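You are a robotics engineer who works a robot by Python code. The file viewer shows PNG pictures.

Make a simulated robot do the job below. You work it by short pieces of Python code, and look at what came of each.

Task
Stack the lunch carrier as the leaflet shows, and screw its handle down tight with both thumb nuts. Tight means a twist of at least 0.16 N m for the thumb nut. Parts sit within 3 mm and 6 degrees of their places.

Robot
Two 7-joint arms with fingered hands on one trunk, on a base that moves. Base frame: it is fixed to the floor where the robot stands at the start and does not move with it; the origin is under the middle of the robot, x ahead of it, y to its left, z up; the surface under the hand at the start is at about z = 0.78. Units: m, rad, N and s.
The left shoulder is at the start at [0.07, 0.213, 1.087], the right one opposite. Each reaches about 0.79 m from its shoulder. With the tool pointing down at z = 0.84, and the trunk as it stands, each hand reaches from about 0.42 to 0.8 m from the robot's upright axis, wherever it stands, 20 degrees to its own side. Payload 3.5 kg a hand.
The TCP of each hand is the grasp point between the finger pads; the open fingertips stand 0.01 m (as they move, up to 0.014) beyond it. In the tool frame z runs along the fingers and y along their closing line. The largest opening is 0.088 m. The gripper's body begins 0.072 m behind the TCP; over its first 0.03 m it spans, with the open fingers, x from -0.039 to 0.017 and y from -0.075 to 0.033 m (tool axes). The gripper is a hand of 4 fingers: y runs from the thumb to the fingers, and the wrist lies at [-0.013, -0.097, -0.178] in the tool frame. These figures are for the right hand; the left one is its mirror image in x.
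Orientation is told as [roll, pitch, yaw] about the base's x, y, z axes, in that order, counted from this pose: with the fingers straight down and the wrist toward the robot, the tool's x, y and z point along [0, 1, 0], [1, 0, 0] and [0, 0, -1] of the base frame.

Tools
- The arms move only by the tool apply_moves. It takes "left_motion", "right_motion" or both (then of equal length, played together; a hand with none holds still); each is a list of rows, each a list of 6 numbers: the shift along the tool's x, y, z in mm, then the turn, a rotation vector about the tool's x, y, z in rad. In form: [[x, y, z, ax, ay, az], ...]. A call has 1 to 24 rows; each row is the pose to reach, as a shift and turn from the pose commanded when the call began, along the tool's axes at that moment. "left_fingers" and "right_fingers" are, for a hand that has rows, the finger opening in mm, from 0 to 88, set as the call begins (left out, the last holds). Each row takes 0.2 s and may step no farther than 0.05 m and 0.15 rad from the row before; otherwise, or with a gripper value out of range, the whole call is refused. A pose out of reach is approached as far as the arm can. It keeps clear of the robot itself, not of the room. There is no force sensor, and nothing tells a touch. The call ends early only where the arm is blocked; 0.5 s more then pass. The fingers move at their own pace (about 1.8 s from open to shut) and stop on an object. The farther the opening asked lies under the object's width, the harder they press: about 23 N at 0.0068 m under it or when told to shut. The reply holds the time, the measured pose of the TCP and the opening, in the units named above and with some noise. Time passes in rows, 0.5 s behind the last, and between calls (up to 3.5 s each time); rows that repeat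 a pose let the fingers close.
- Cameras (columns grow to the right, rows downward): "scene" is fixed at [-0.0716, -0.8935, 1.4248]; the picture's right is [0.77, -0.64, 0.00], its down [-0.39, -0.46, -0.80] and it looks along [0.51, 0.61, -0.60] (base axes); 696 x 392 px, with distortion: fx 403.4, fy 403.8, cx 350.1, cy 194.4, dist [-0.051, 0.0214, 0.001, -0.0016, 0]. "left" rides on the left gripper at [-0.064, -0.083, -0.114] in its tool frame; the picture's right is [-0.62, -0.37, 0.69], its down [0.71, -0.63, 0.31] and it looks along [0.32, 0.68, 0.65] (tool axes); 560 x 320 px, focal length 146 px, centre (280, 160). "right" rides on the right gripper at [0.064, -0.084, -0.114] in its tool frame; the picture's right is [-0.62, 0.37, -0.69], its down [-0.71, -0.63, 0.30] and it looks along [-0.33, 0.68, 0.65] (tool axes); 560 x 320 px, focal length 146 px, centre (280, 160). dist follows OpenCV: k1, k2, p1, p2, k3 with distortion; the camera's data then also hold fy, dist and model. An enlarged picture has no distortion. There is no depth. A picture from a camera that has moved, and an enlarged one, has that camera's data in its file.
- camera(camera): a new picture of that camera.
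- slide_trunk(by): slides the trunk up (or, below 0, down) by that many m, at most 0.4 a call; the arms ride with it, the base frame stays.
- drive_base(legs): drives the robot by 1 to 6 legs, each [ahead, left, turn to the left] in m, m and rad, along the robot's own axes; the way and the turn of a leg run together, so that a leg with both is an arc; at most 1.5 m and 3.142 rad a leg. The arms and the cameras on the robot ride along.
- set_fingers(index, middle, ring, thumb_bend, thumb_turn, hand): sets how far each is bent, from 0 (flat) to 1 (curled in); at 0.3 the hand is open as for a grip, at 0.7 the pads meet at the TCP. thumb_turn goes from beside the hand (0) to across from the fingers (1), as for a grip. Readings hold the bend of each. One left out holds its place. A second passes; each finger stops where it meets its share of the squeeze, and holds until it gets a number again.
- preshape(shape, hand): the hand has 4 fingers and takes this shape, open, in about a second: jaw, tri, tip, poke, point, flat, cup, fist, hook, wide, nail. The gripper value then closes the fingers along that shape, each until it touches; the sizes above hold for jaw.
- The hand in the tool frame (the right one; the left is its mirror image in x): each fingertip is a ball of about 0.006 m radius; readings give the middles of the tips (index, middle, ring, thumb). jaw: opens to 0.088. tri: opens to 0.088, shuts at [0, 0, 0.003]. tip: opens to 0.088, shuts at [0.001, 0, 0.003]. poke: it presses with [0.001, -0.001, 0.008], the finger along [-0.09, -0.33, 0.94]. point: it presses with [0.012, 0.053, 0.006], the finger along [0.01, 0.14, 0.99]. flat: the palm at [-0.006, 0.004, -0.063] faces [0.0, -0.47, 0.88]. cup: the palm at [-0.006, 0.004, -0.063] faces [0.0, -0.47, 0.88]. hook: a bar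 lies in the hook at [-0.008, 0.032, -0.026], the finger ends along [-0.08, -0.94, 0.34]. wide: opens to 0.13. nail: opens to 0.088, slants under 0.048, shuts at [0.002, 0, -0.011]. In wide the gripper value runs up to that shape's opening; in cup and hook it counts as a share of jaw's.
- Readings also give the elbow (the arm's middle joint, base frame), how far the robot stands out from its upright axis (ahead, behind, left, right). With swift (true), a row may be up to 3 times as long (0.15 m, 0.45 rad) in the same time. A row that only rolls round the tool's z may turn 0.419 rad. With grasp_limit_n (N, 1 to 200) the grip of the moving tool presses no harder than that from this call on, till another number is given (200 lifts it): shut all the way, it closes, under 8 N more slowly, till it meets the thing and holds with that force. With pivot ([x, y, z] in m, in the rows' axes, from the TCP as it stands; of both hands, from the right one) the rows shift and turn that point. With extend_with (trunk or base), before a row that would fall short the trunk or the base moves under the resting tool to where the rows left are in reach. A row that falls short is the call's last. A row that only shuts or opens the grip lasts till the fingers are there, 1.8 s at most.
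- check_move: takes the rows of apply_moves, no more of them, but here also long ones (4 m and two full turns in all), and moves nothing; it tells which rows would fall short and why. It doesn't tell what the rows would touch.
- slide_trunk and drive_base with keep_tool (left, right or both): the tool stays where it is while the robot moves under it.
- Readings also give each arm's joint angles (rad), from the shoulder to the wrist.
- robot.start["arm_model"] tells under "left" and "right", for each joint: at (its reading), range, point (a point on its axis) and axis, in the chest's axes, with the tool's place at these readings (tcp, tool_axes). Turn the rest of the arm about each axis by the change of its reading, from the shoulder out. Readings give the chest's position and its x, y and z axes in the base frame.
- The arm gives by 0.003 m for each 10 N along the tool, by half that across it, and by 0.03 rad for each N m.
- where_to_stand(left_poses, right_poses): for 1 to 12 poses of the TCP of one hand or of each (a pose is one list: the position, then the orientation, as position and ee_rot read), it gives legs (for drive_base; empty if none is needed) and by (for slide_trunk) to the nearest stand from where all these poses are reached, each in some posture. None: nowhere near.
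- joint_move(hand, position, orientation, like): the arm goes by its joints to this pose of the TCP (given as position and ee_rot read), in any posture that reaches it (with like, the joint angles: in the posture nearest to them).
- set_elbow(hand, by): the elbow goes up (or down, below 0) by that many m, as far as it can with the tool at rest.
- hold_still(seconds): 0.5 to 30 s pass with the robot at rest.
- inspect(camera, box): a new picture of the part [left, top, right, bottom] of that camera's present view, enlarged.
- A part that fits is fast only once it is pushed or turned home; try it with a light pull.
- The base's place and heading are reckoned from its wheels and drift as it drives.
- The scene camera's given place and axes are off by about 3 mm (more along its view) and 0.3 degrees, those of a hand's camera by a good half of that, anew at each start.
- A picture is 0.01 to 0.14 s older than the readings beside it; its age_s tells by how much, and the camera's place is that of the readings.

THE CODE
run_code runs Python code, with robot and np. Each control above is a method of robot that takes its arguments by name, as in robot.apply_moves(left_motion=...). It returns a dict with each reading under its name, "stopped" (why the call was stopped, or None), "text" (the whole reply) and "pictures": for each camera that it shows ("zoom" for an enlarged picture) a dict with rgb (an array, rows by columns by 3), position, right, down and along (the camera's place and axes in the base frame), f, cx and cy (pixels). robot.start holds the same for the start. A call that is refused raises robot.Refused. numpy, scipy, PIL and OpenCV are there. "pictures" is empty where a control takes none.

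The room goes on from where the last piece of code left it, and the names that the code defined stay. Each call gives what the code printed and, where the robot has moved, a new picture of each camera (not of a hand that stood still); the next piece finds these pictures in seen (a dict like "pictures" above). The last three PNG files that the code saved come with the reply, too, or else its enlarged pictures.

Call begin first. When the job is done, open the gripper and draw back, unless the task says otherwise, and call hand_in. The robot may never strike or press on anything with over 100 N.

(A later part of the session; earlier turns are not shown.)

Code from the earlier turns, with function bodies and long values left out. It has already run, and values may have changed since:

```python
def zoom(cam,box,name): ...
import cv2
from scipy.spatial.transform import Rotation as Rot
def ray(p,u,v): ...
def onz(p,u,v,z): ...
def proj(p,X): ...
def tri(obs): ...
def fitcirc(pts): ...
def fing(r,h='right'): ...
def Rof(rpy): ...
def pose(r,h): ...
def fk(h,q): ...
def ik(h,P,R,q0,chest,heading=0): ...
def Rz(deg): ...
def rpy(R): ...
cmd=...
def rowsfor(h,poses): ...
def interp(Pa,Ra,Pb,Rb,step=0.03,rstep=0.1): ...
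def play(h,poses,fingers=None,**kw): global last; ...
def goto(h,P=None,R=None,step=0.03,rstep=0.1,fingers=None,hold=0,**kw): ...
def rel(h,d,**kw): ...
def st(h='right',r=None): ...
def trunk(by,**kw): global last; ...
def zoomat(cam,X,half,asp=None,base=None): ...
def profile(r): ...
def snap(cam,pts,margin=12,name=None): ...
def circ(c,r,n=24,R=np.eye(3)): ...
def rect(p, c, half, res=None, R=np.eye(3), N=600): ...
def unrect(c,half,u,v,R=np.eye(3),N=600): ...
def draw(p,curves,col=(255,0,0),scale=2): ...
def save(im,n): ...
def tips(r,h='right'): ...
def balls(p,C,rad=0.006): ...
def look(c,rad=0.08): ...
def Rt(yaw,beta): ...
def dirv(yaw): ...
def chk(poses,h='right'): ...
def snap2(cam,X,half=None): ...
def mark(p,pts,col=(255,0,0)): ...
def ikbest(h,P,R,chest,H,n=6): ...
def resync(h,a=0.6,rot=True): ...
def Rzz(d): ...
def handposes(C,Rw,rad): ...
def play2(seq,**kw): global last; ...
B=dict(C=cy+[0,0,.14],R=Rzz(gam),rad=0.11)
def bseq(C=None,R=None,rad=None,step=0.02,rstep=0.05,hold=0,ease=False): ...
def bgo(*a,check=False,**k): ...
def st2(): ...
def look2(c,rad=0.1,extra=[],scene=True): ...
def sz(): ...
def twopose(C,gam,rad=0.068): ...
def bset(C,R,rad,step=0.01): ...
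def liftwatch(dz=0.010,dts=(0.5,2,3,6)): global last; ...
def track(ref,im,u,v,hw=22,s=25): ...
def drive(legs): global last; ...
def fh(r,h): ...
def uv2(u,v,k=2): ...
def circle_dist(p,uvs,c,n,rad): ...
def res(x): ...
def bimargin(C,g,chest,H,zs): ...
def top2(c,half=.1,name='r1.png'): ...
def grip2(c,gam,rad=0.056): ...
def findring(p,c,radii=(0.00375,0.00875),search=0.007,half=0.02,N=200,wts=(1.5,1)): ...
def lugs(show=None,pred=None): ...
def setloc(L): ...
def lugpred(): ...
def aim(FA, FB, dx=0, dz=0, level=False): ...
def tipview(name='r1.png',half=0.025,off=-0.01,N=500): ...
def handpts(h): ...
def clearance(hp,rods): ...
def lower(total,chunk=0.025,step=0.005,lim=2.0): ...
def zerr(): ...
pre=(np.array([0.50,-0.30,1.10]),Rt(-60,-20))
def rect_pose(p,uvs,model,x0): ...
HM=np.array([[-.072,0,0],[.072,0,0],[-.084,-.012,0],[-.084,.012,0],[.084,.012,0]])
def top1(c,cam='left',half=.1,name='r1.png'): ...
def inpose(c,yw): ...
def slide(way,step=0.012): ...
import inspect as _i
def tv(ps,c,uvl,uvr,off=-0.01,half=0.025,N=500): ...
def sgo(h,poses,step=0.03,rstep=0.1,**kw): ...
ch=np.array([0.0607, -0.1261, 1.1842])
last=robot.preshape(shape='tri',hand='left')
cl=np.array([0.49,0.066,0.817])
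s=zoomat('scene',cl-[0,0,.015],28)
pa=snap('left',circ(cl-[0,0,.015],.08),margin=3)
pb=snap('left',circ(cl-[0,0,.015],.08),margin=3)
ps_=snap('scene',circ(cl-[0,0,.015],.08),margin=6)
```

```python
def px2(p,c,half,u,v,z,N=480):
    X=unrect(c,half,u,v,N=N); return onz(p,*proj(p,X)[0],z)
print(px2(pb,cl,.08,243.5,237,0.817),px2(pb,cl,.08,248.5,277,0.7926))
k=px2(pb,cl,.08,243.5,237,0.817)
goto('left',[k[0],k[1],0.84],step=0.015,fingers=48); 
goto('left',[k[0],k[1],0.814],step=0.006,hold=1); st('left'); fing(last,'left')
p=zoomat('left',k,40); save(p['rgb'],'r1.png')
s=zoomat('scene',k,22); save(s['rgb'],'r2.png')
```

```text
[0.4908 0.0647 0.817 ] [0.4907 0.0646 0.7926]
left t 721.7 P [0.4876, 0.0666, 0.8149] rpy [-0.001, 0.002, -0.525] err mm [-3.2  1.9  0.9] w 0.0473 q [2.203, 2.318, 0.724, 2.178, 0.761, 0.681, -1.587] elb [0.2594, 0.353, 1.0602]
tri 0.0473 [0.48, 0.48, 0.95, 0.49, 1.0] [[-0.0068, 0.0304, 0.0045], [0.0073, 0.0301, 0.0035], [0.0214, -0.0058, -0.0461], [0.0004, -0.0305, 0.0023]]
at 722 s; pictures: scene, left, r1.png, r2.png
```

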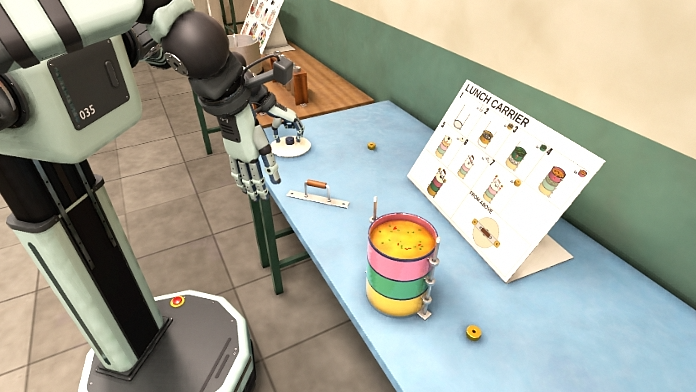

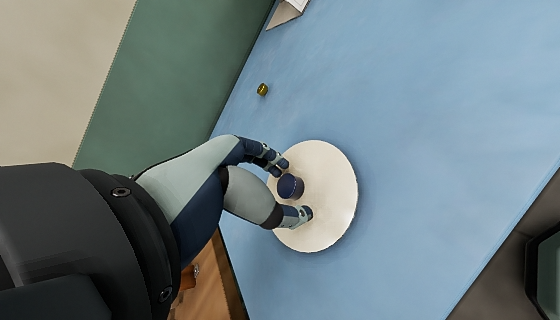

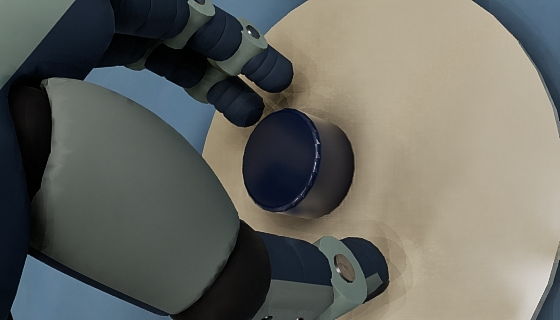

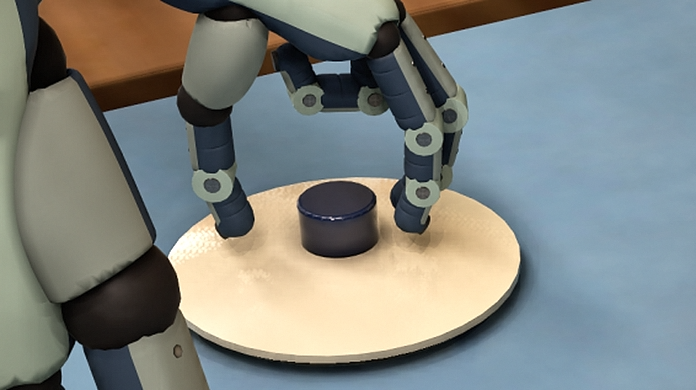

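```python
goto('left',cmd['left'][0]+[0.003,-0.0018,-0.0012],hold=1); st('left')
goto('left',fingers=0,hold=0,grasp_limit_n=12); st('left'); fing(last,'left')
goto('left',cmd['left'][0]+[0,0,0.02],step=0.005,hold=2); st('left'); fing(last,'left')
p=zoomat('left',k+[0,0,.02],70); save(p['rgb'],'r1.png')
s=zoomat('scene',k+[0,0,.01],25); save(s['rgb'],'r2.png')
```

```text
left t 722.3 P [0.4918, 0.0641, 0.8122] rpy [-0.001, 0.003, -0.525] err mm [-2.   1.2 -0.6] w 0.0473 q [2.215, 2.306, 0.712, 2.164, 0.756, 0.679, -1.587] elb [0.2633, 0.3523, 1.0564]
left t 723.8 P [0.4918, 0.064, 0.8126] rpy [-0.001, 0.002, -0.525] err mm [-2.   1.1 -0.2] w 0.0184 q [2.215, 2.307, 0.714, 2.164, 0.756, 0.679, -1.587] elb [0.2633, 0.3523, 1.0564]
tri 0.0184 [0.64, 0.61, 0.95, 0.58, 1.0] [[-0.0073, 0.0114, 0.0037], [0.0077, 0.015, 0.0038], [0.0214, -0.0058, -0.0461], [-0.0003, -0.0215, 0.0031]]
left t 725.2 P [0.4917, 0.0643, 0.8325] rpy [-0.001, 0.002, -0.525] err mm [-2.1  1.4 -0.3] w 0.0176 q [2.18, 2.272, 0.796, 2.211, 0.846, 0.67, -1.48] elb [0.2712, 0.3542, 1.0731]
tri 0.0176 [0.65, 0.61, 1.0, 0.59, 1.0] [[-0.0085, 0.0113, 0.0031], [0.0077, 0.015, 0.0038], [0.0213, -0.0034, -0.054], [-0.0005, -0.0191, 0.0023]]
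at 725 s; pictures: scene, left, r1.png, r2.png
```

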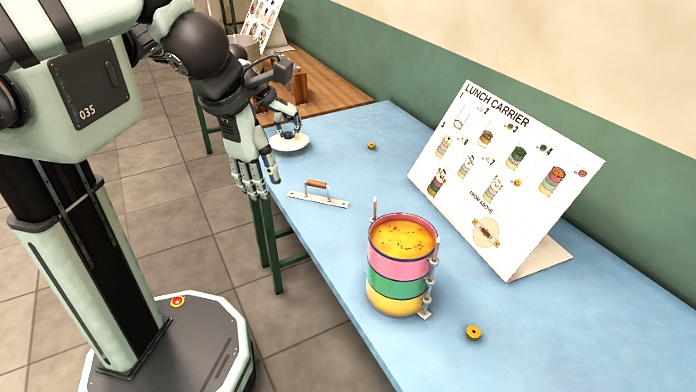

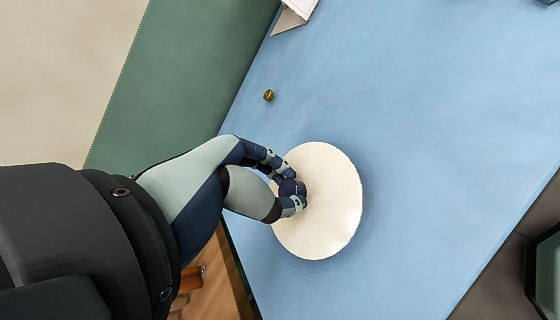

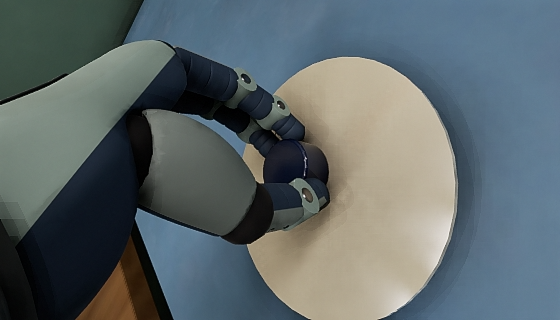

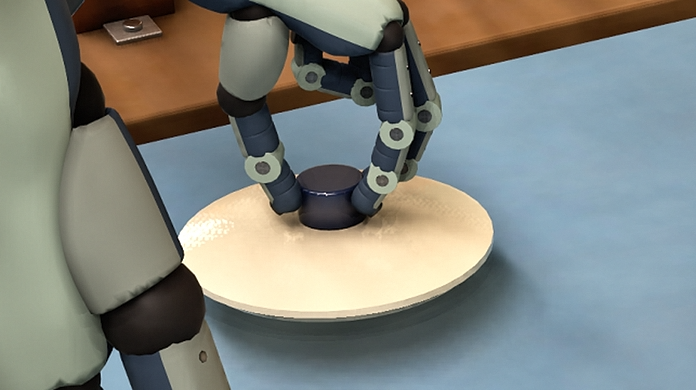

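```python
from scipy.optimize import least_squares
from scipy.ndimage import map_coordinates, gaussian_filter
def circ3(C,n,r,ang):
    n=n/np.linalg.norm(n); a=np.cross([0,1,0],n); a/=np.linalg.norm(a); b=np.cross(n,a)
    return C+r*(np.outer(np.cos(ang),a)+np.outer(np.sin(ang),b))
def edgepts(p,C,n,r,w=0.006,feat=None,na=90,minc=20):
    g=gaussian_filter((feat or (lambda im: im[...,0].astype(float)))(p['rgb']),0.7)
    ang=np.linspace(0,2*np.pi,na,endpoint=False); rs=np.linspace(r-w,r+w,49); out=[]
    UV=np.stack([proj(p,circ3(C,n,q,ang)) for q in rs],1)
    H,W=g.shape
    for uv in UV:
        if uv.min()<2 or uv[:,0].max()>W-3 or uv[:,1].max()>H-3: continue
        v=map_coordinates(g,[uv[:,1],uv[:,0]],order=1); d=v[:-4]-v[4:]; i=np.argmax(d)
        if d[i]>minc and 0<i<len(d)-1: out.append(uv[i+2])
    return np.array(out)
def fitcirc(obs,C,n,r,freer=False):
    def res(x):
        nn=np.array([x[3],x[4],1.]); nn/=np.linalg.norm(nn); out=[]
        for p,uv in obs:
            for u,v in uv:
                o,d=ray(p,u,v); X=o+d*((x[:3]-o)@nn/(d@nn)); out.append(np.linalg.norm(X-x[:3])-(x[5] if freer else r))
        return np.array(out)*1000
    s=least_squares(res,np.r_[C,n[0]/n[2],n[1]/n[2],r],loss='cauchy',f_scale=0.4,x_scale=[.01,.01,.01,.1,.1,.01])
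    nn=np.array([s.x[3],s.x[4],1.]); nn/=np.linalg.norm(nn)
    return s.x[:3],nn,s.x[5],np.median(np.abs(s.fun))
def lidfit(C,n=np.array([0,0,1.]),cams=('left',),name=None,r=0.062):
    pp=[snap(cam,circ(C,.072),margin=3) for cam in cams]
    for w in (0.012,0.004):
        obs=[(p,edgepts(p,C,n,r,w)) for p in pp]; C,n,_,e=fitcirc(obs,C,n,r)
    print('lid C',C,'n',n,'tilt %.1f'%np.degrees(np.arccos(n[2])),'res %.2f'%e,[len(o[1]) for o in obs])
    if name:
        ims=[]
        for p,uv in obs:
            im=p['rgb'].copy()
            for u,v in proj(p,circ3(C,n,r,np.linspace(0,6.28,120))): cv2.circle(im,(int(round(u)),int(round(v))),0,(255,0,0),-1)
            ims.append(cv2.resize(im,(840,480)))
        save(np.vstack(ims),name)
    return C,n
P,R=pose(last,'left')
C0,n0=lidfit(P-[0,0,.02],name='r1.png'); print(R.T@(C0-P))
C1,n1=lidfit(C0,n0,cams=('scene',),name='r2.png')
last=robot.hold_still(seconds=4); P,R=pose(last,'left'); C0,n0=lidfit(C0,n0); print(R.T@(C0-P)); fing(last,'left')
# the same fit on the lid as it lay on the table
C,n=np.array([0.4907,0.0646,0.7926]),np.array([0,0,1.])
print(fitcirc([(pb,edgepts(pb,C,n,0.062))],C,n,0.062))
```

```text
lid C [0.4879 0.066  0.8114] n [0.016  0.0339 0.9993] tilt 2.2 res 0.12 [68]
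[-0.0004 -0.0041  0.0211]
lid C [0.4714 0.0455 0.8227] n [0.0199 0.0226 0.9995] tilt 1.7 res 0.21 [77]
lid C [0.488  0.0661 0.8114] n [0.0177 0.0373 0.9991] tilt 2.4 res 0.15 [69]
[-0.0004 -0.0041  0.021 ]
tri 0.0176 [0.65, 0.61, 1.0, 0.59, 1.0] [[-0.0085, 0.0113, 0.0031], [0.0077, 0.015, 0.0038], [0.0213, -0.0034, -0.054], [-0.0005, -0.0191, 0.0023]]
(array([0.4914, 0.065 , 0.7918]), array([-0.0046, -0.0007,  1.    ]), np.float64(0.062), np.float64(0.08957488837637445))
at 729 s; pictures: scene, r1.png, r2.png
```

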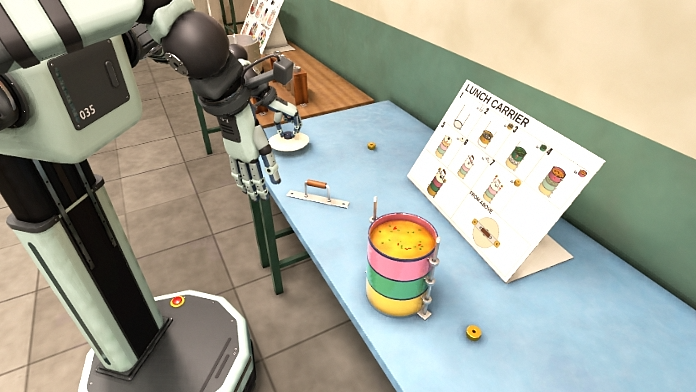

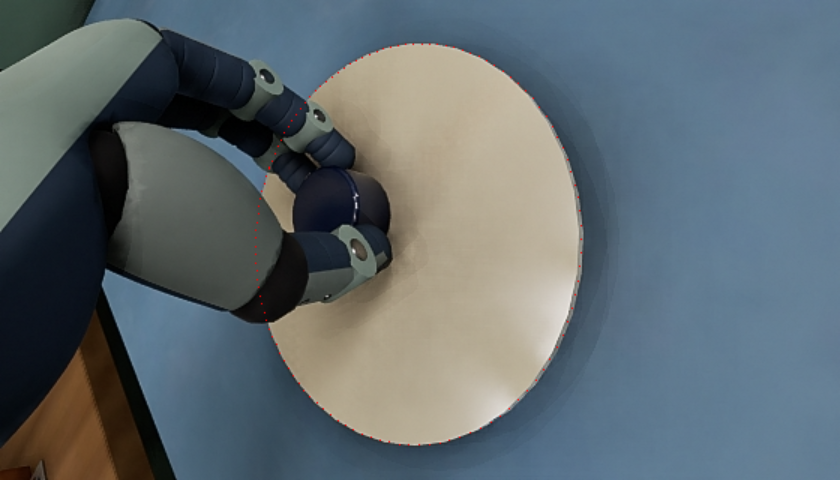

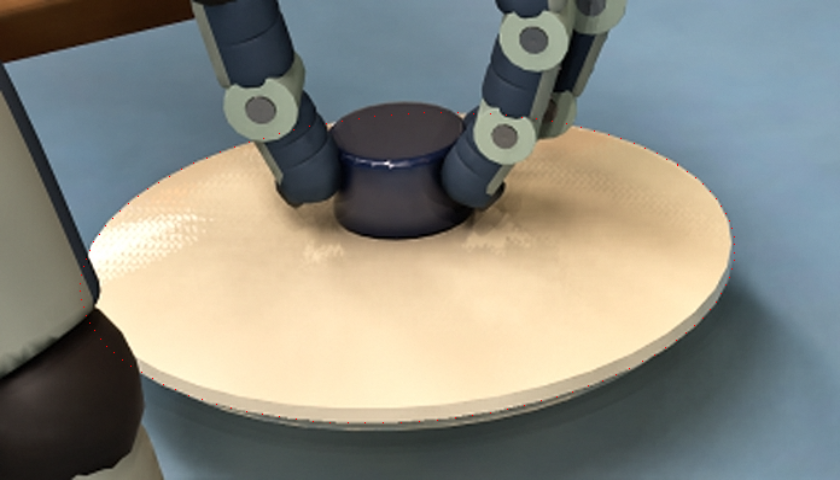

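```python
lidloc=(R.T@(C0-P),R.T@n0)
sgo('left',[(np.array([0.49,0.05,0.88]),Rz(-30)),(np.array([0.44,-0.17,0.94]),Rz(-45)),(np.array([0.37,-0.26,1.04]),Rz(-55))],step=0.015,rstep=0.05)
sgo('right',[(cmd['right'][0]+[-0.04,-0.14,0],cmd['right'][1])])
P,R=pose(last,'left'); C0,n0=lidfit(P+R@lidloc[0],R@lidloc[1]); print(R.T@(C0-P),R.T@n0,lidloc)
drive([[0.2,0,0]]); 
for h in cmd: resync(h)
st2()
P,R=pose(last,'left'); C0,n0=lidfit(P+R@lidloc[0],R@lidloc[1],name='r1.png'); print(R.T@(C0-P),R.T@n0)
```

```text
left t 737.5 P [0.3672, -0.2585, 1.0395] rpy [0.007, -0.005, -0.959] err mm [-2.8  1.5 -0.5] w 0.0171 q [2.286, 0.688, 1.047, 2.149, 1.122, 0.211, -0.192] elb [0.4057, 0.0519, 1.3351]
right t 739.0 P [0.1514, -0.5561, 1.1188] rpy [-0.001, 1.051, -2.773] err mm [-1.2 -0.6  1.8] w 0.0001 q [2.162, 0.478, 0.986, 1.044, 1.225, -0.871, 0.925] elb [-0.1401, -0.4011, 1.3275]
lid C [ 0.3655 -0.2543  1.018 ] n [0.0292 0.0175 0.9994] tilt 2.0 res 0.08 [63]
[ 0.0006 -0.0047  0.0213] [ 0.041   0.0074 -0.9991] (array([-0.0004, -0.0041,  0.021 ]), array([ 0.0402, -0.0054, -0.9992]))
drive None [0.0639, -0.1222, -0.941] t 741.3
left t 741.3 P [0.4851, -0.4211, 1.0365] rpy [0.003, -0.002, -0.962] err mm [-1.2 -1.9 -1.4] w 0.0171 q [2.285, 0.688, 1.047, 2.147, 1.121, 0.213, -0.194] elb [0.5231, -0.1141, 1.3351]
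right t 741.3 P [0.2706, -0.7181, 1.117] rpy [-0.002, 1.051, -2.781] err mm [ 0.3 -2.7  0. ] w 0.0001 q [2.161, 0.475, 0.983, 1.038, 1.223, -0.873, 0.925] elb [-0.0223, -0.5641, 1.3267]
lid C [ 0.484  -0.4175  1.0165] n [0.0192 0.0207 0.9996] tilt 1.6 res 0.18 [53]
[ 0.0011 -0.0036  0.02  ] [ 0.0306 -0.0041 -0.9995]
at 741 s; pictures: scene, right, left, r1.png
```

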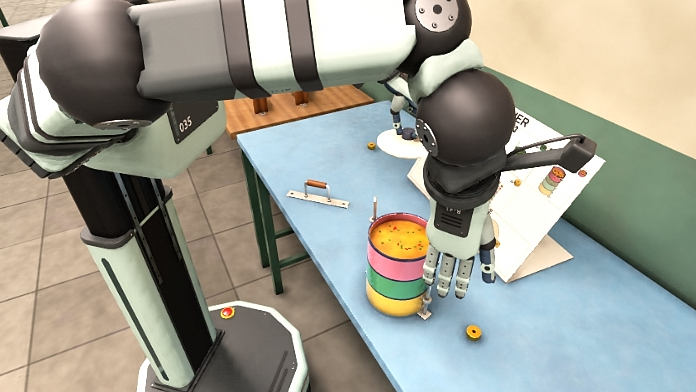

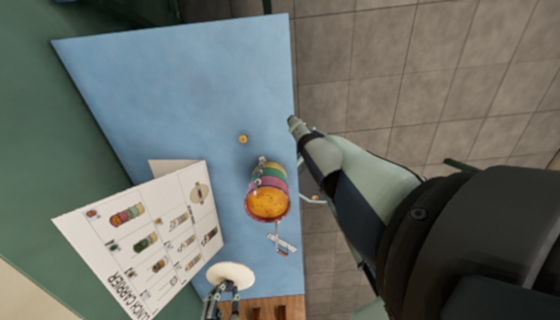

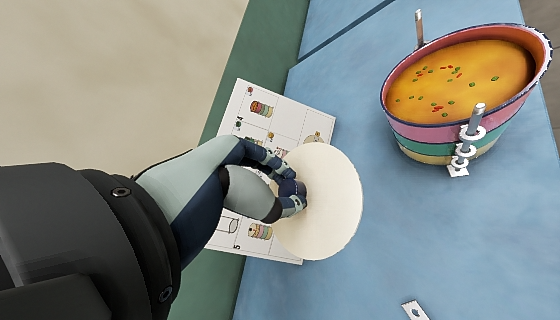

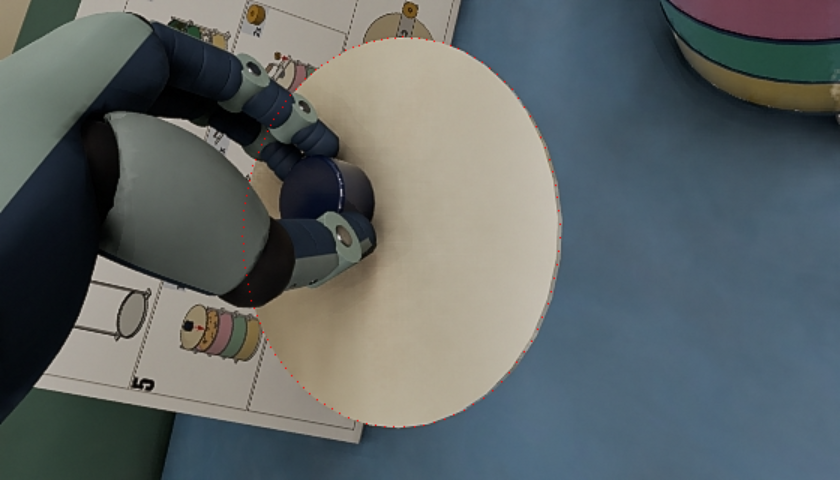

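```python
sgo('left',[(np.array([0.44,-0.53,1.04]),Rz(-60))],step=0.015,rstep=0.05); goto('left',hold=1)
cs=np.array([0.342,-0.555,0.937])
o=top2(cs,name='r1.png')
P,R=pose(last,'left'); C0,n0=lidfit(P+R@lidloc[0],R@lidloc[1]); print(R.T@(C0-P),R.T@n0)
```

```text
left t 744.0 P [0.4396, -0.5299, 1.0396] rpy [0.003, -0.002, -1.047] err mm [-0.4  0.1 -0.4] w 0.0163 q [2.176, 0.337, 1.084, 1.768, 1.025, 0.122, -0.258] elb [0.4777, -0.2074, 1.3371]
lid C [ 0.4382 -0.5253  1.0177] n [-0.0101  0.0011  0.9999] tilt 0.6 res 0.13 [53]
[ 0.0009 -0.0047  0.0221] [-0.0052 -0.0039 -1.    ]
at 745 s; pictures: scene, left, r1.png
```

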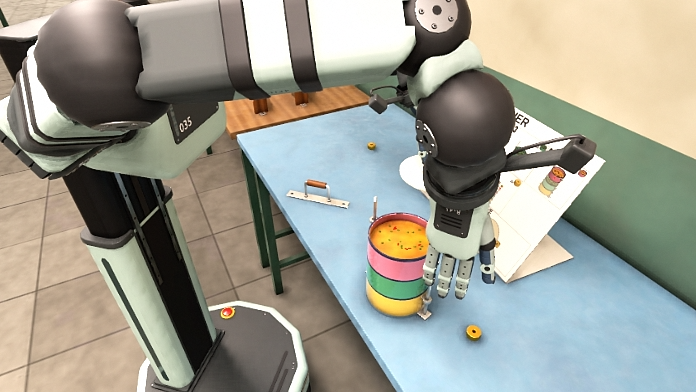

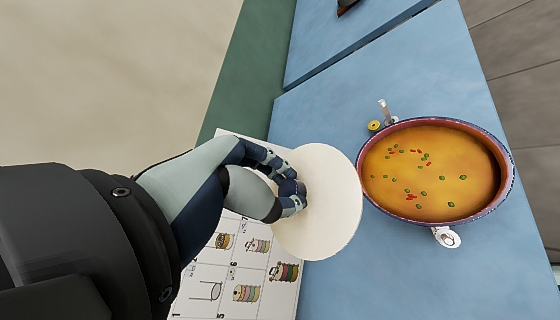

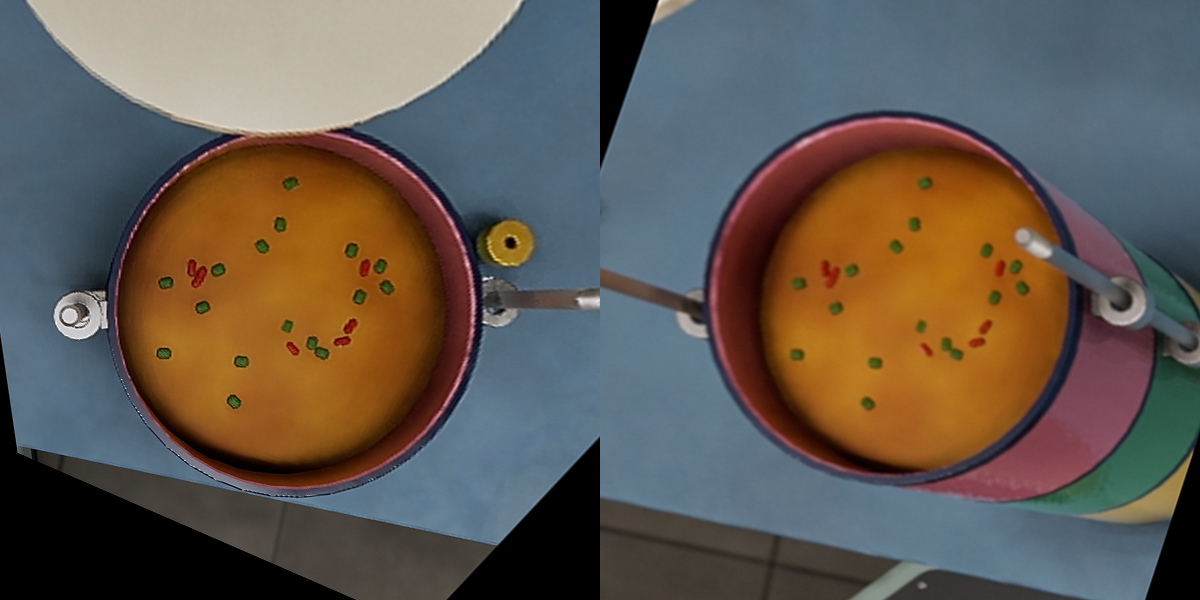

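```python
lidloc=(np.array([0.0008,-0.0043,0.0212]),np.array([0.025,0,-1.]))
tgt=np.array([0.3395,-0.553,0.962])
Rl=Rz(-60); Rl=Rot.from_rotvec(np.cross(Rl@lidloc[1],[0,0,1])).as_matrix()@Rl
Pl=tgt-Rl@lidloc[0]
sgo('left',[(np.array([Pl[0],Pl[1],1.04]),Rl)],step=0.012,rstep=0.05)
sgo('left',[(Pl,Rl)],step=0.008,hold=2)
P,R=pose(last,'left'); C0,n0=lidfit(P+R@lidloc[0],R@lidloc[1],name='r1.png'); print(R.T@(C0-P),R.T@n0)
p=zoomat('right',cs,50); s=zoomat('scene',cs,50)
save(cv2.resize(p['rgb'],None,fx=1.5,fy=1.5),'r2.png'); save(s['rgb'],'r3.png')
```

```text
left t 746.9 P [0.339, -0.5575, 1.0388] rpy [0.025, 0.001, -1.046] err mm [-1.5 -0.1 -1.2] w 0.0165 q [2.178, 0.04, 1.176, 1.695, 1.138, 0.091, -0.03] elb [0.4067, -0.2652, 1.3465]
left t 748.9 P [0.3389, -0.5585, 0.9829] rpy [0.025, 0.001, -1.046] err mm [-1.6 -1.1 -0.3] w 0.0165 q [2.063, 0.012, 1.112, 1.702, 1.086, 0.218, -0.002] elb [0.4131, -0.2834, 1.3152]
lid C [ 0.3395 -0.5546  0.9609] n [-0.0083 -0.0075  0.9999] tilt 0.6 res 0.10 [65]
[ 0.002  -0.0031  0.0221] [ 0.0141  0.0013 -0.9999]
at 749 s; pictures: scene, left, r1.png, r2.png, r3.png
```

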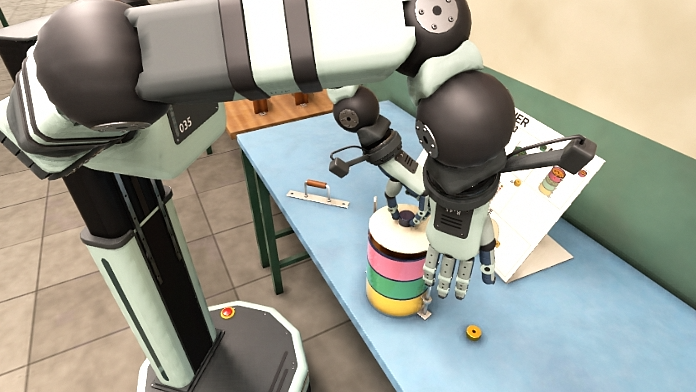

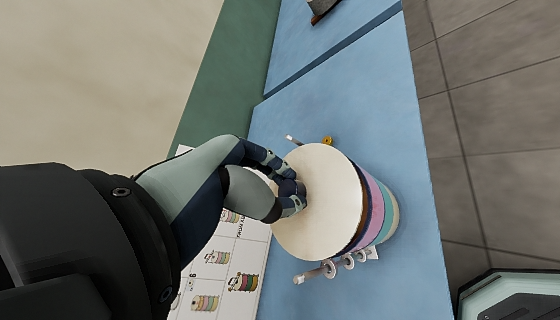

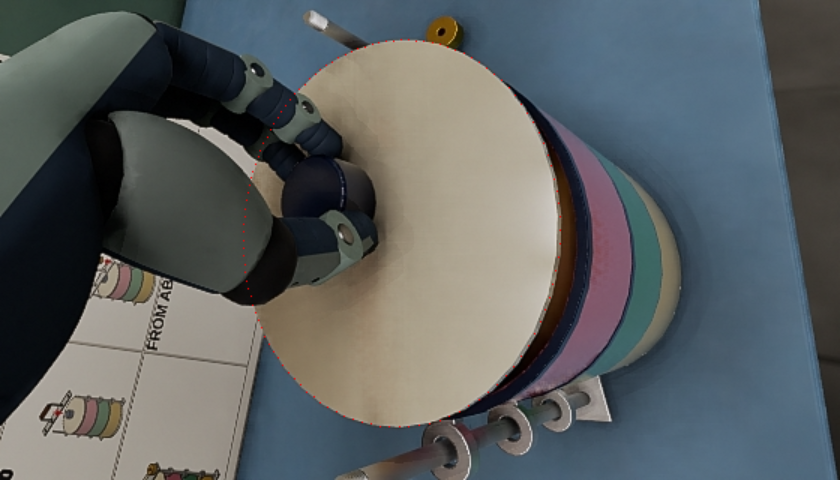

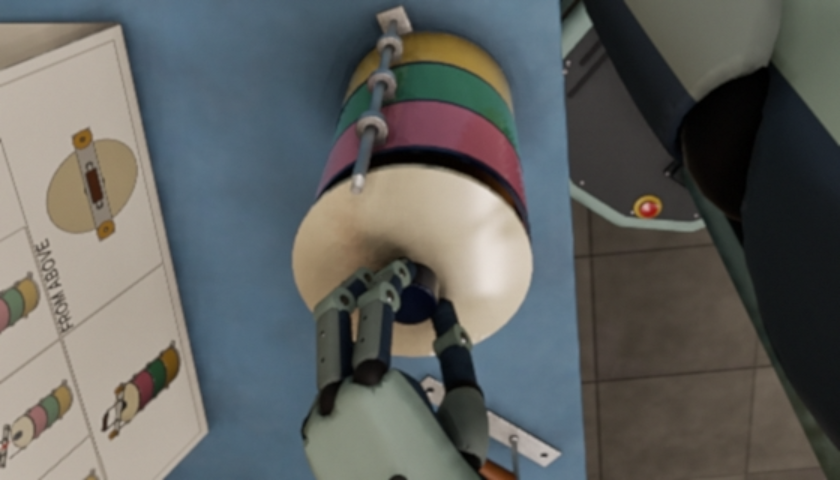

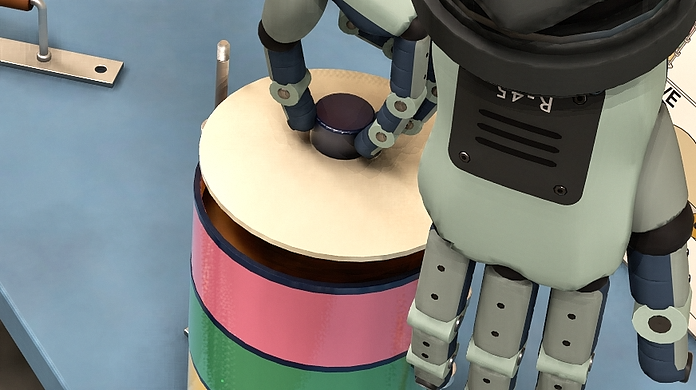

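```python
goto('left',cmd['left'][0]+[0.0006,0.0013,-0.004],step=0.004)
goto('left',cmd['left'][0]+[0,0,-0.012],step=0.002,hold=2); st('left')
P,R=pose(last,'left'); C0,n0=lidfit(P+R@lidloc[0],R@lidloc[1],name='r1.png'); print(R.T@(C0-P),R.T@n0)
p=zoomat('right',cs,50); s=zoomat('scene',cs,50)
save(cv2.resize(p['rgb'],None,fx=1.5,fy=1.5),'r2.png'); save(s['rgb'],'r3.png')
```

```text
left t 751.7 P [0.34, -0.5559, 0.9676] rpy [0.026, -0.001, -1.046] err mm [-1.1  0.2  0.4] w 0.0165 q [2.035, 0.007, 1.089, 1.707, 1.068, 0.251, 0.007] elb [0.414, -0.2892, 1.3092]
lid C [ 0.34   -0.5508  0.946 ] n [-0.0392 -0.02    0.999 ] tilt 2.5 res 0.12 [66]
[ 0.002  -0.0044  0.0216] [-0.0179 -0.0013 -0.9998]
at 752 s; pictures: scene, left, r1.png, r2.png, r3.png
```

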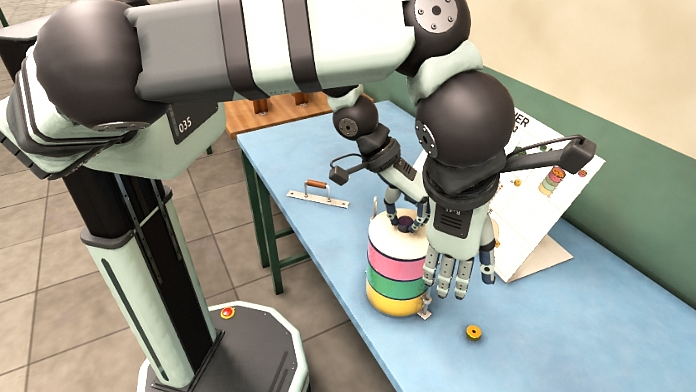

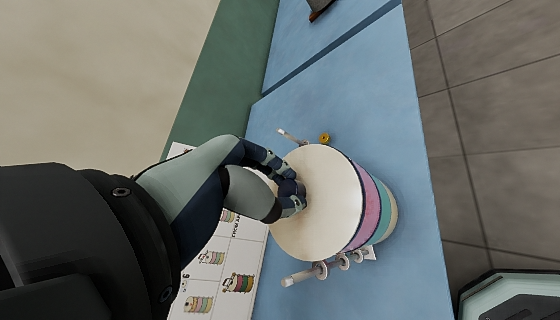

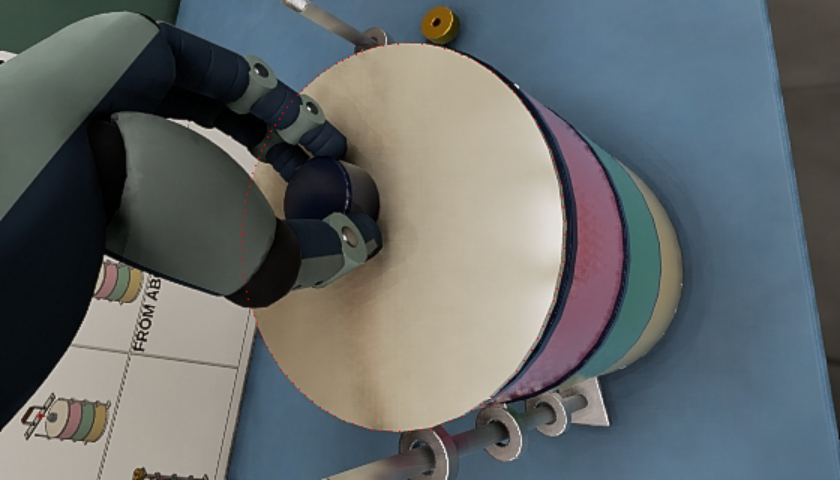

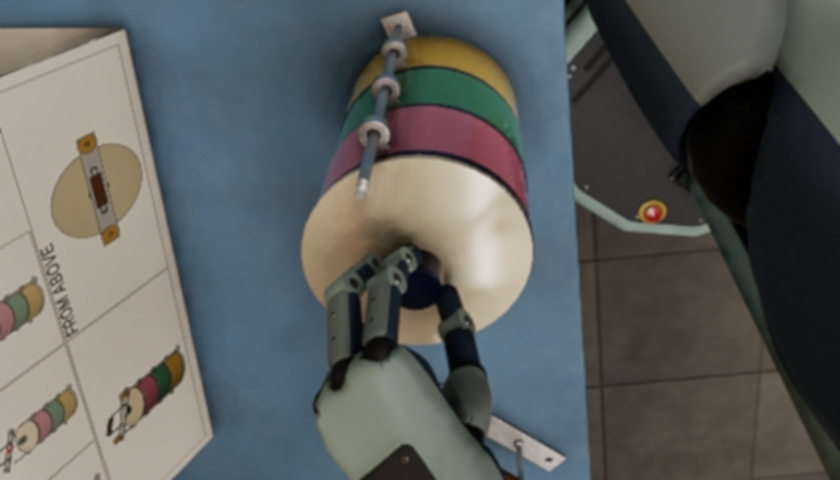

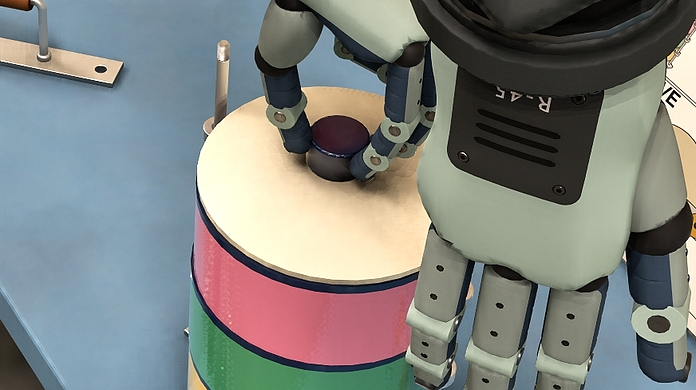

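```python
goto('left',cmd['left'][0]+[-0.0008,-0.0008,-0.001],step=0.004)
goto('left',cmd['left'][0]+[0,0,-0.004],step=0.001,hold=2); st('left')
P,R=pose(last,'left'); C0,n0=lidfit(P+R@lidloc[0],R@lidloc[1],name='r1.png'); print(R.T@(C0-P),R.T@n0)
p=zoomat('right',cs,50); s=zoomat('scene',cs,50)
save(cv2.resize(p['rgb'],None,fx=1.5,fy=1.5),'r2.png'); save(s['rgb'],'r3.png')
```

```text
left t 753.5 P [0.3396, -0.5562, 0.9653] rpy [0.026, -0.003, -1.046] err mm [-0.7  0.7  3.1] w 0.0166 q [2.028, 0.0, 1.084, 1.698, 1.063, 0.255, 0.005] elb [0.4125, -0.2884, 1.3044]
lid C [ 0.3393 -0.553   0.9441] n [-0.0113  0.0073  0.9999] tilt 0.8 res 0.12 [68]
[ 0.0008 -0.003   0.0212] [ 0.0198 -0.009  -0.9998]
at 754 s; pictures: scene, r1.png, r2.png, r3.png
```

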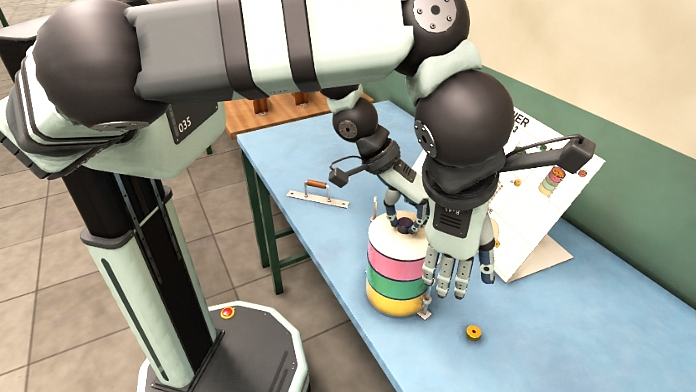

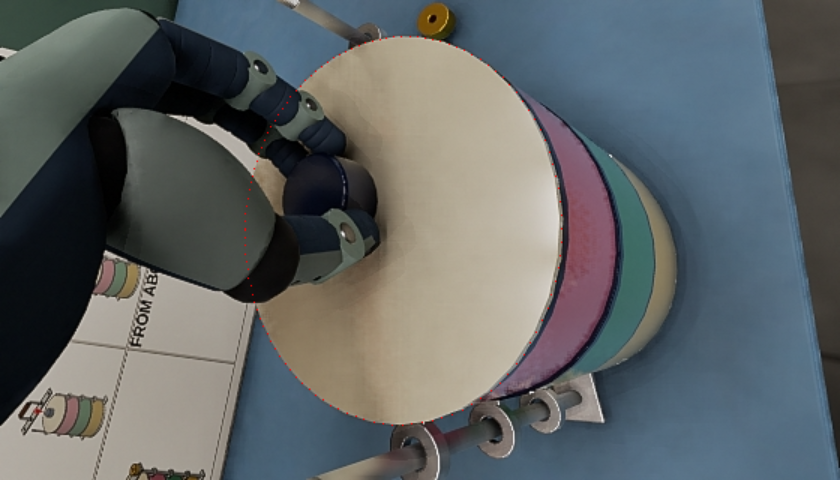

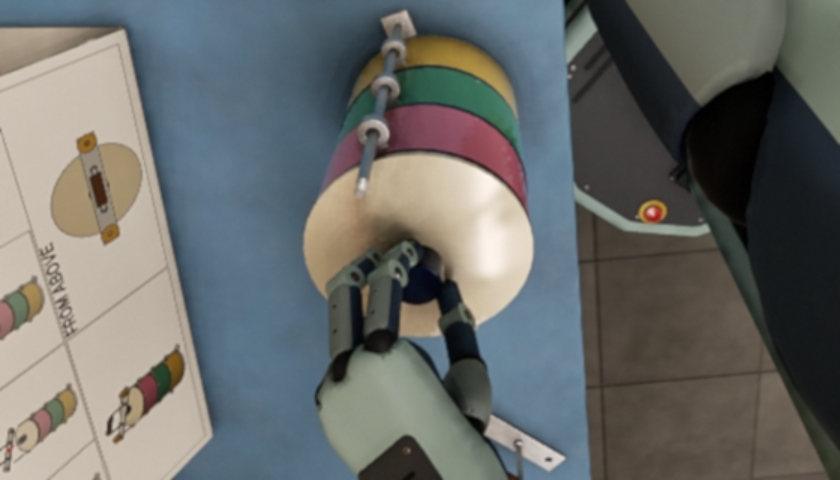

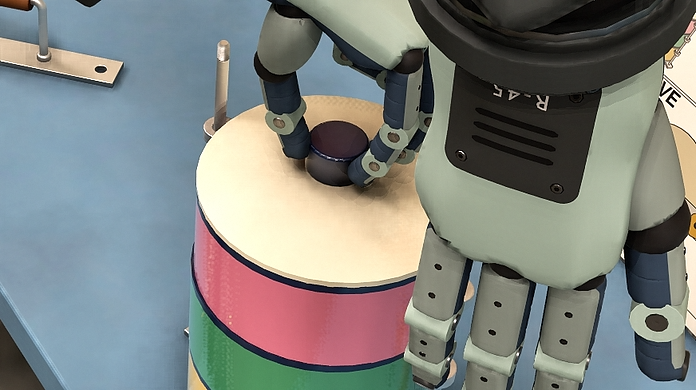

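```python
goto('left',cmd['left'][0]+[0,0,0.0028],hold=1)
goto('left',fingers=50,grasp_limit_n=200); fing(last,'left')
goto('left',cmd['left'][0]+[0,0,0.02],step=0.007)
goto('left',cmd['left'][0]+[0,0,0.05],Rz(-60),step=0.02,hold=1); st('left')
C0,n0=lidfit(C0,n0,name='r1.png')
s=zoomat('scene',np.array([0.30,-0.56,0.93]),22); save(s['rgb'],'r3.png')
```

```text
tri 0.0501 [0.47, 0.47, 0.95, 0.47, 1.0] [[-0.0074, 0.0314, 0.0031], [0.0077, 0.0307, 0.0044], [0.021, -0.0064, -0.0469], [-0.0007, -0.032, 0.0028]]
left t 757.6 P [0.3391, -0.5558, 1.0341] rpy [-0.001, 0.0, -1.046] err mm [-1.2  1.1 -0.9] w 0.0503 q [2.155, 0.059, 1.183, 1.712, 1.126, 0.12, -0.021] elb [0.4154, -0.2616, 1.3406]
lid C [ 0.3391 -0.5539  0.9456] n [-0.0018  0.0047  1.    ] tilt 0.3 res 0.08 [86]
at 758 s; pictures: scene, left, r1.png, r3.png
```

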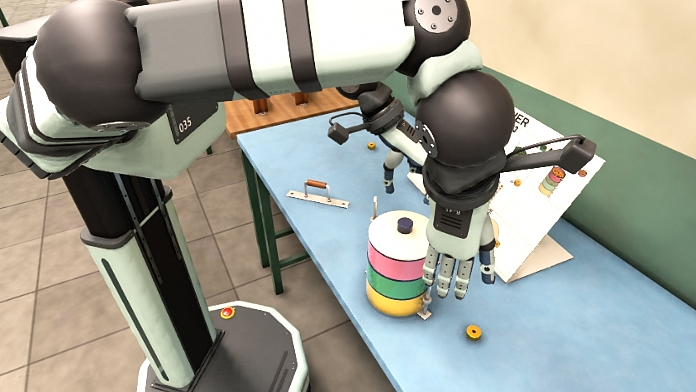

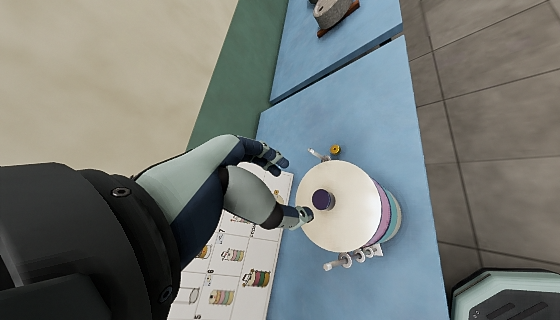

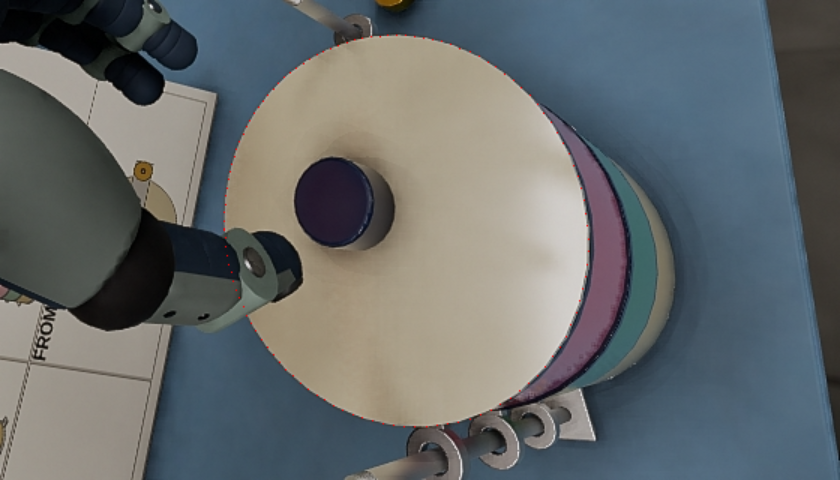

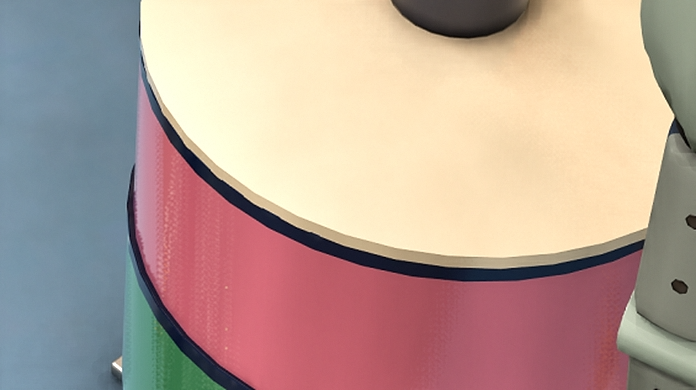

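```python
print(HM)
ch=np.array(last['chest position']); H=last['robot x, y, heading'][2]; print(ch,H)
for h in ('left','right'):
    for P,yw in (((0.40,-0.20,0.83),30),((0.40,-0.20,1.05),30),((0.34,-0.555,1.0),2),((0.34,-0.555,1.06),2)):
        print(h,P,yw,ikbest(h,np.array(P),Rz(yw),ch,H))
```

```text
[[-0.072  0.     0.   ]
 [ 0.072  0.     0.   ]
 [-0.084 -0.012  0.   ]
 [-0.084  0.012  0.   ]
 [ 0.084  0.012  0.   ]]
[ 0.0623 -0.1275  1.1859] -0.941
left (0.4, -0.2, 0.83) 30 (array([ 1.8683, -0.1928,  0.5369,  2.431 ,  1.0786,  0.1075,  2.2357]), np.float64(1.0735077256508412e-05), np.float64(0.08223084929954227))
left (0.4, -0.2, 1.05) 30 (array([ 2.5481,  0.2505,  1.0602,  2.4833,  1.4361, -0.7713,  1.6621]), np.float64(0.03917021207821347), np.float64(0.03000000000000025))
left (0.34, -0.555, 1.0) 2 (array([ 2.1133, -0.3714,  0.9636,  1.2448,  1.4361, -0.3255,  0.8215]), np.float64(0.019961460056750306), np.float64(0.030000000000000027))
left (0.34, -0.555, 1.06) 2 (array([ 2.274 , -0.3714,  0.9563,  1.2442,  1.4361, -0.4644,  0.7514]), np.float64(0.021468629849506253), np.float64(0.030000000000000027))
right (0.4, -0.2, 0.83) 30 (array([ 1.6194, -0.3617,  1.0391,  1.6783,  0.4486,  0.333 , -1.1118]), np.float64(3.5664739202840507e-06), np.float64(0.03975924997902647))
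right (0.4, -0.2, 1.05) 30 (array([ 2.5868, -0.3161,  1.1325,  1.8684,  0.1029, -0.1459, -0.5044]), np.float64(2.0215098698005945e-06), np.float64(0.08533565041037638))
right (0.34, -0.555, 1.0) 2 (array([ 2.3194,  0.2388,  0.5427,  1.8091,  0.0664, -0.1821, -0.892 ]), np.float64(1.7799164232832964e-06), np.float64(0.6401891659966965))
right (0.34, -0.555, 1.06) 2 (array([ 2.4043,  0.3168,  0.6724,  1.7911,  0.2196, -0.3128, -0.8929]), np.float64(3.0772329251243045e-06), np.float64(0.5627890446870549))
at 758 s; pictures: none, as the robot has not moved
```

```python
sgo('left',[(np.array([0.48,-0.42,1.03]),Rz(-55)),(np.array([0.57,-0.28,0.94]),Rz(-40)),(np.array([0.686,-0.11,0.88]),Rz(-30))])
wr=[(np.array([0.33,-0.60,1.13]),Rt(201,-60)),(np.array([0.40,-0.50,1.10]),Rt(-50,-20)),(np.array([0.42,-0.42,1.06]),Rz(0)),(np.array([0.42,-0.28,0.96]),Rz(25)),(np.array([0.40,-0.20,0.90]),Rz(30)),(np.array([0.40,-0.20,0.83]),Rz(30))]
print(chk(wr,'right'))
```

```text
left t 764.8 P [0.686, -0.1121, 0.8809] rpy [-0.002, 0.002, -0.525] err mm [ 0.  -2.1  0.9] w 0.0503 q [2.251, 2.021, 0.909, 1.995, 1.007, 0.504, -1.33] elb [0.4526, 0.1685, 1.1051]
right hand would fall short: row 4, 5, 6 (row 4: joint 5, 7 at its end (1 is at the shoulder); short by 0.058 m and 1.99 rad; another posture of the arm reaches the last pose; with extend_with the robot looks for a place from which the rows are in reach)
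at 765 s; pictures: scene, left
```

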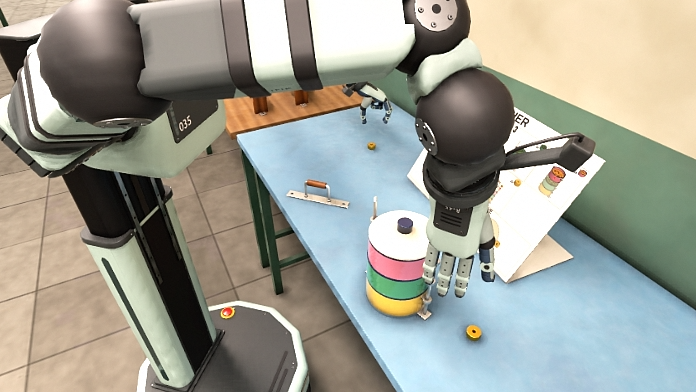

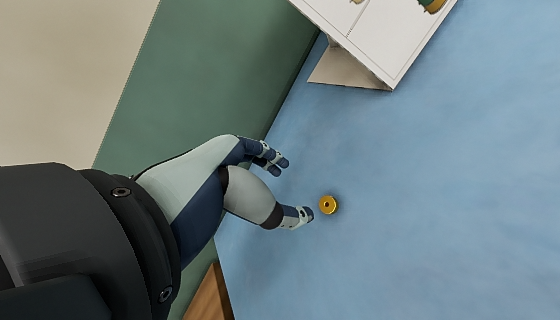

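```python
sgo('right',wr[:2])
last=robot.preshape(shape='jaw',hand='right')
print(chk(wr[2:],'right'))
```

```text
right t 771.4 P [0.3975, -0.5012, 1.102] rpy [0.0, 0.351, -0.869] err mm [-2.5 -1.2  2. ] w 0.0001 q [2.405, -0.168, 0.892, 1.311, 0.904, -0.7, -0.096] elb [0.1108, -0.4304, 1.3849]
every row is in reach
at 772 s; pictures: scene, right
```

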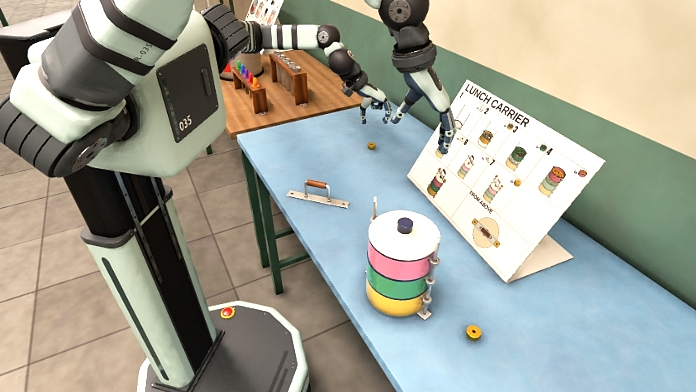

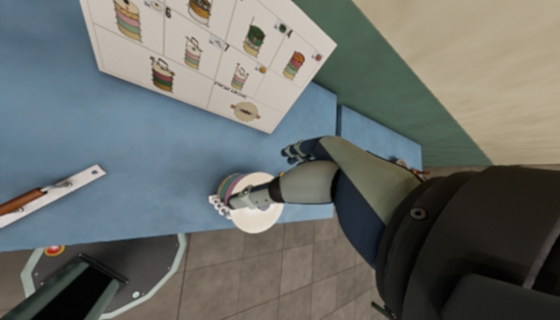

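```python
sgo('right',wr[2:5],fingers=50); goto('right',hold=1); fing(last,'right')
chh=np.array([0.40,-0.20,0.785])
p=snap('right',circ(chh,.11),margin=3); s=snap('scene',circ(chh,.11),margin=3)
save(np.hstack([rect(p,chh,.1,N=700),rect(s,chh,.1,N=700)]),'r1.png')
```

```text
right t 778.7 P [0.3972, -0.2009, 0.9003] rpy [0.002, 0.002, 0.522] err mm [-2.8 -0.9  0.3] w 0.0513 q [1.878, -0.335, 1.14, 1.822, 0.482, 0.255, -0.916] elb [0.1838, -0.4426, 1.2553]
jaw 0.0513 [0.47, 0.47, 0.47, 0.46, 1.0] [[0.0043, 0.0308, 0.0019], [-0.0081, 0.0315, 0.0025], [-0.0232, 0.0314, -0.0001], [-0.0004, -0.0313, 0.0032]]
at 779 s; pictures: scene, right, r1.png
```

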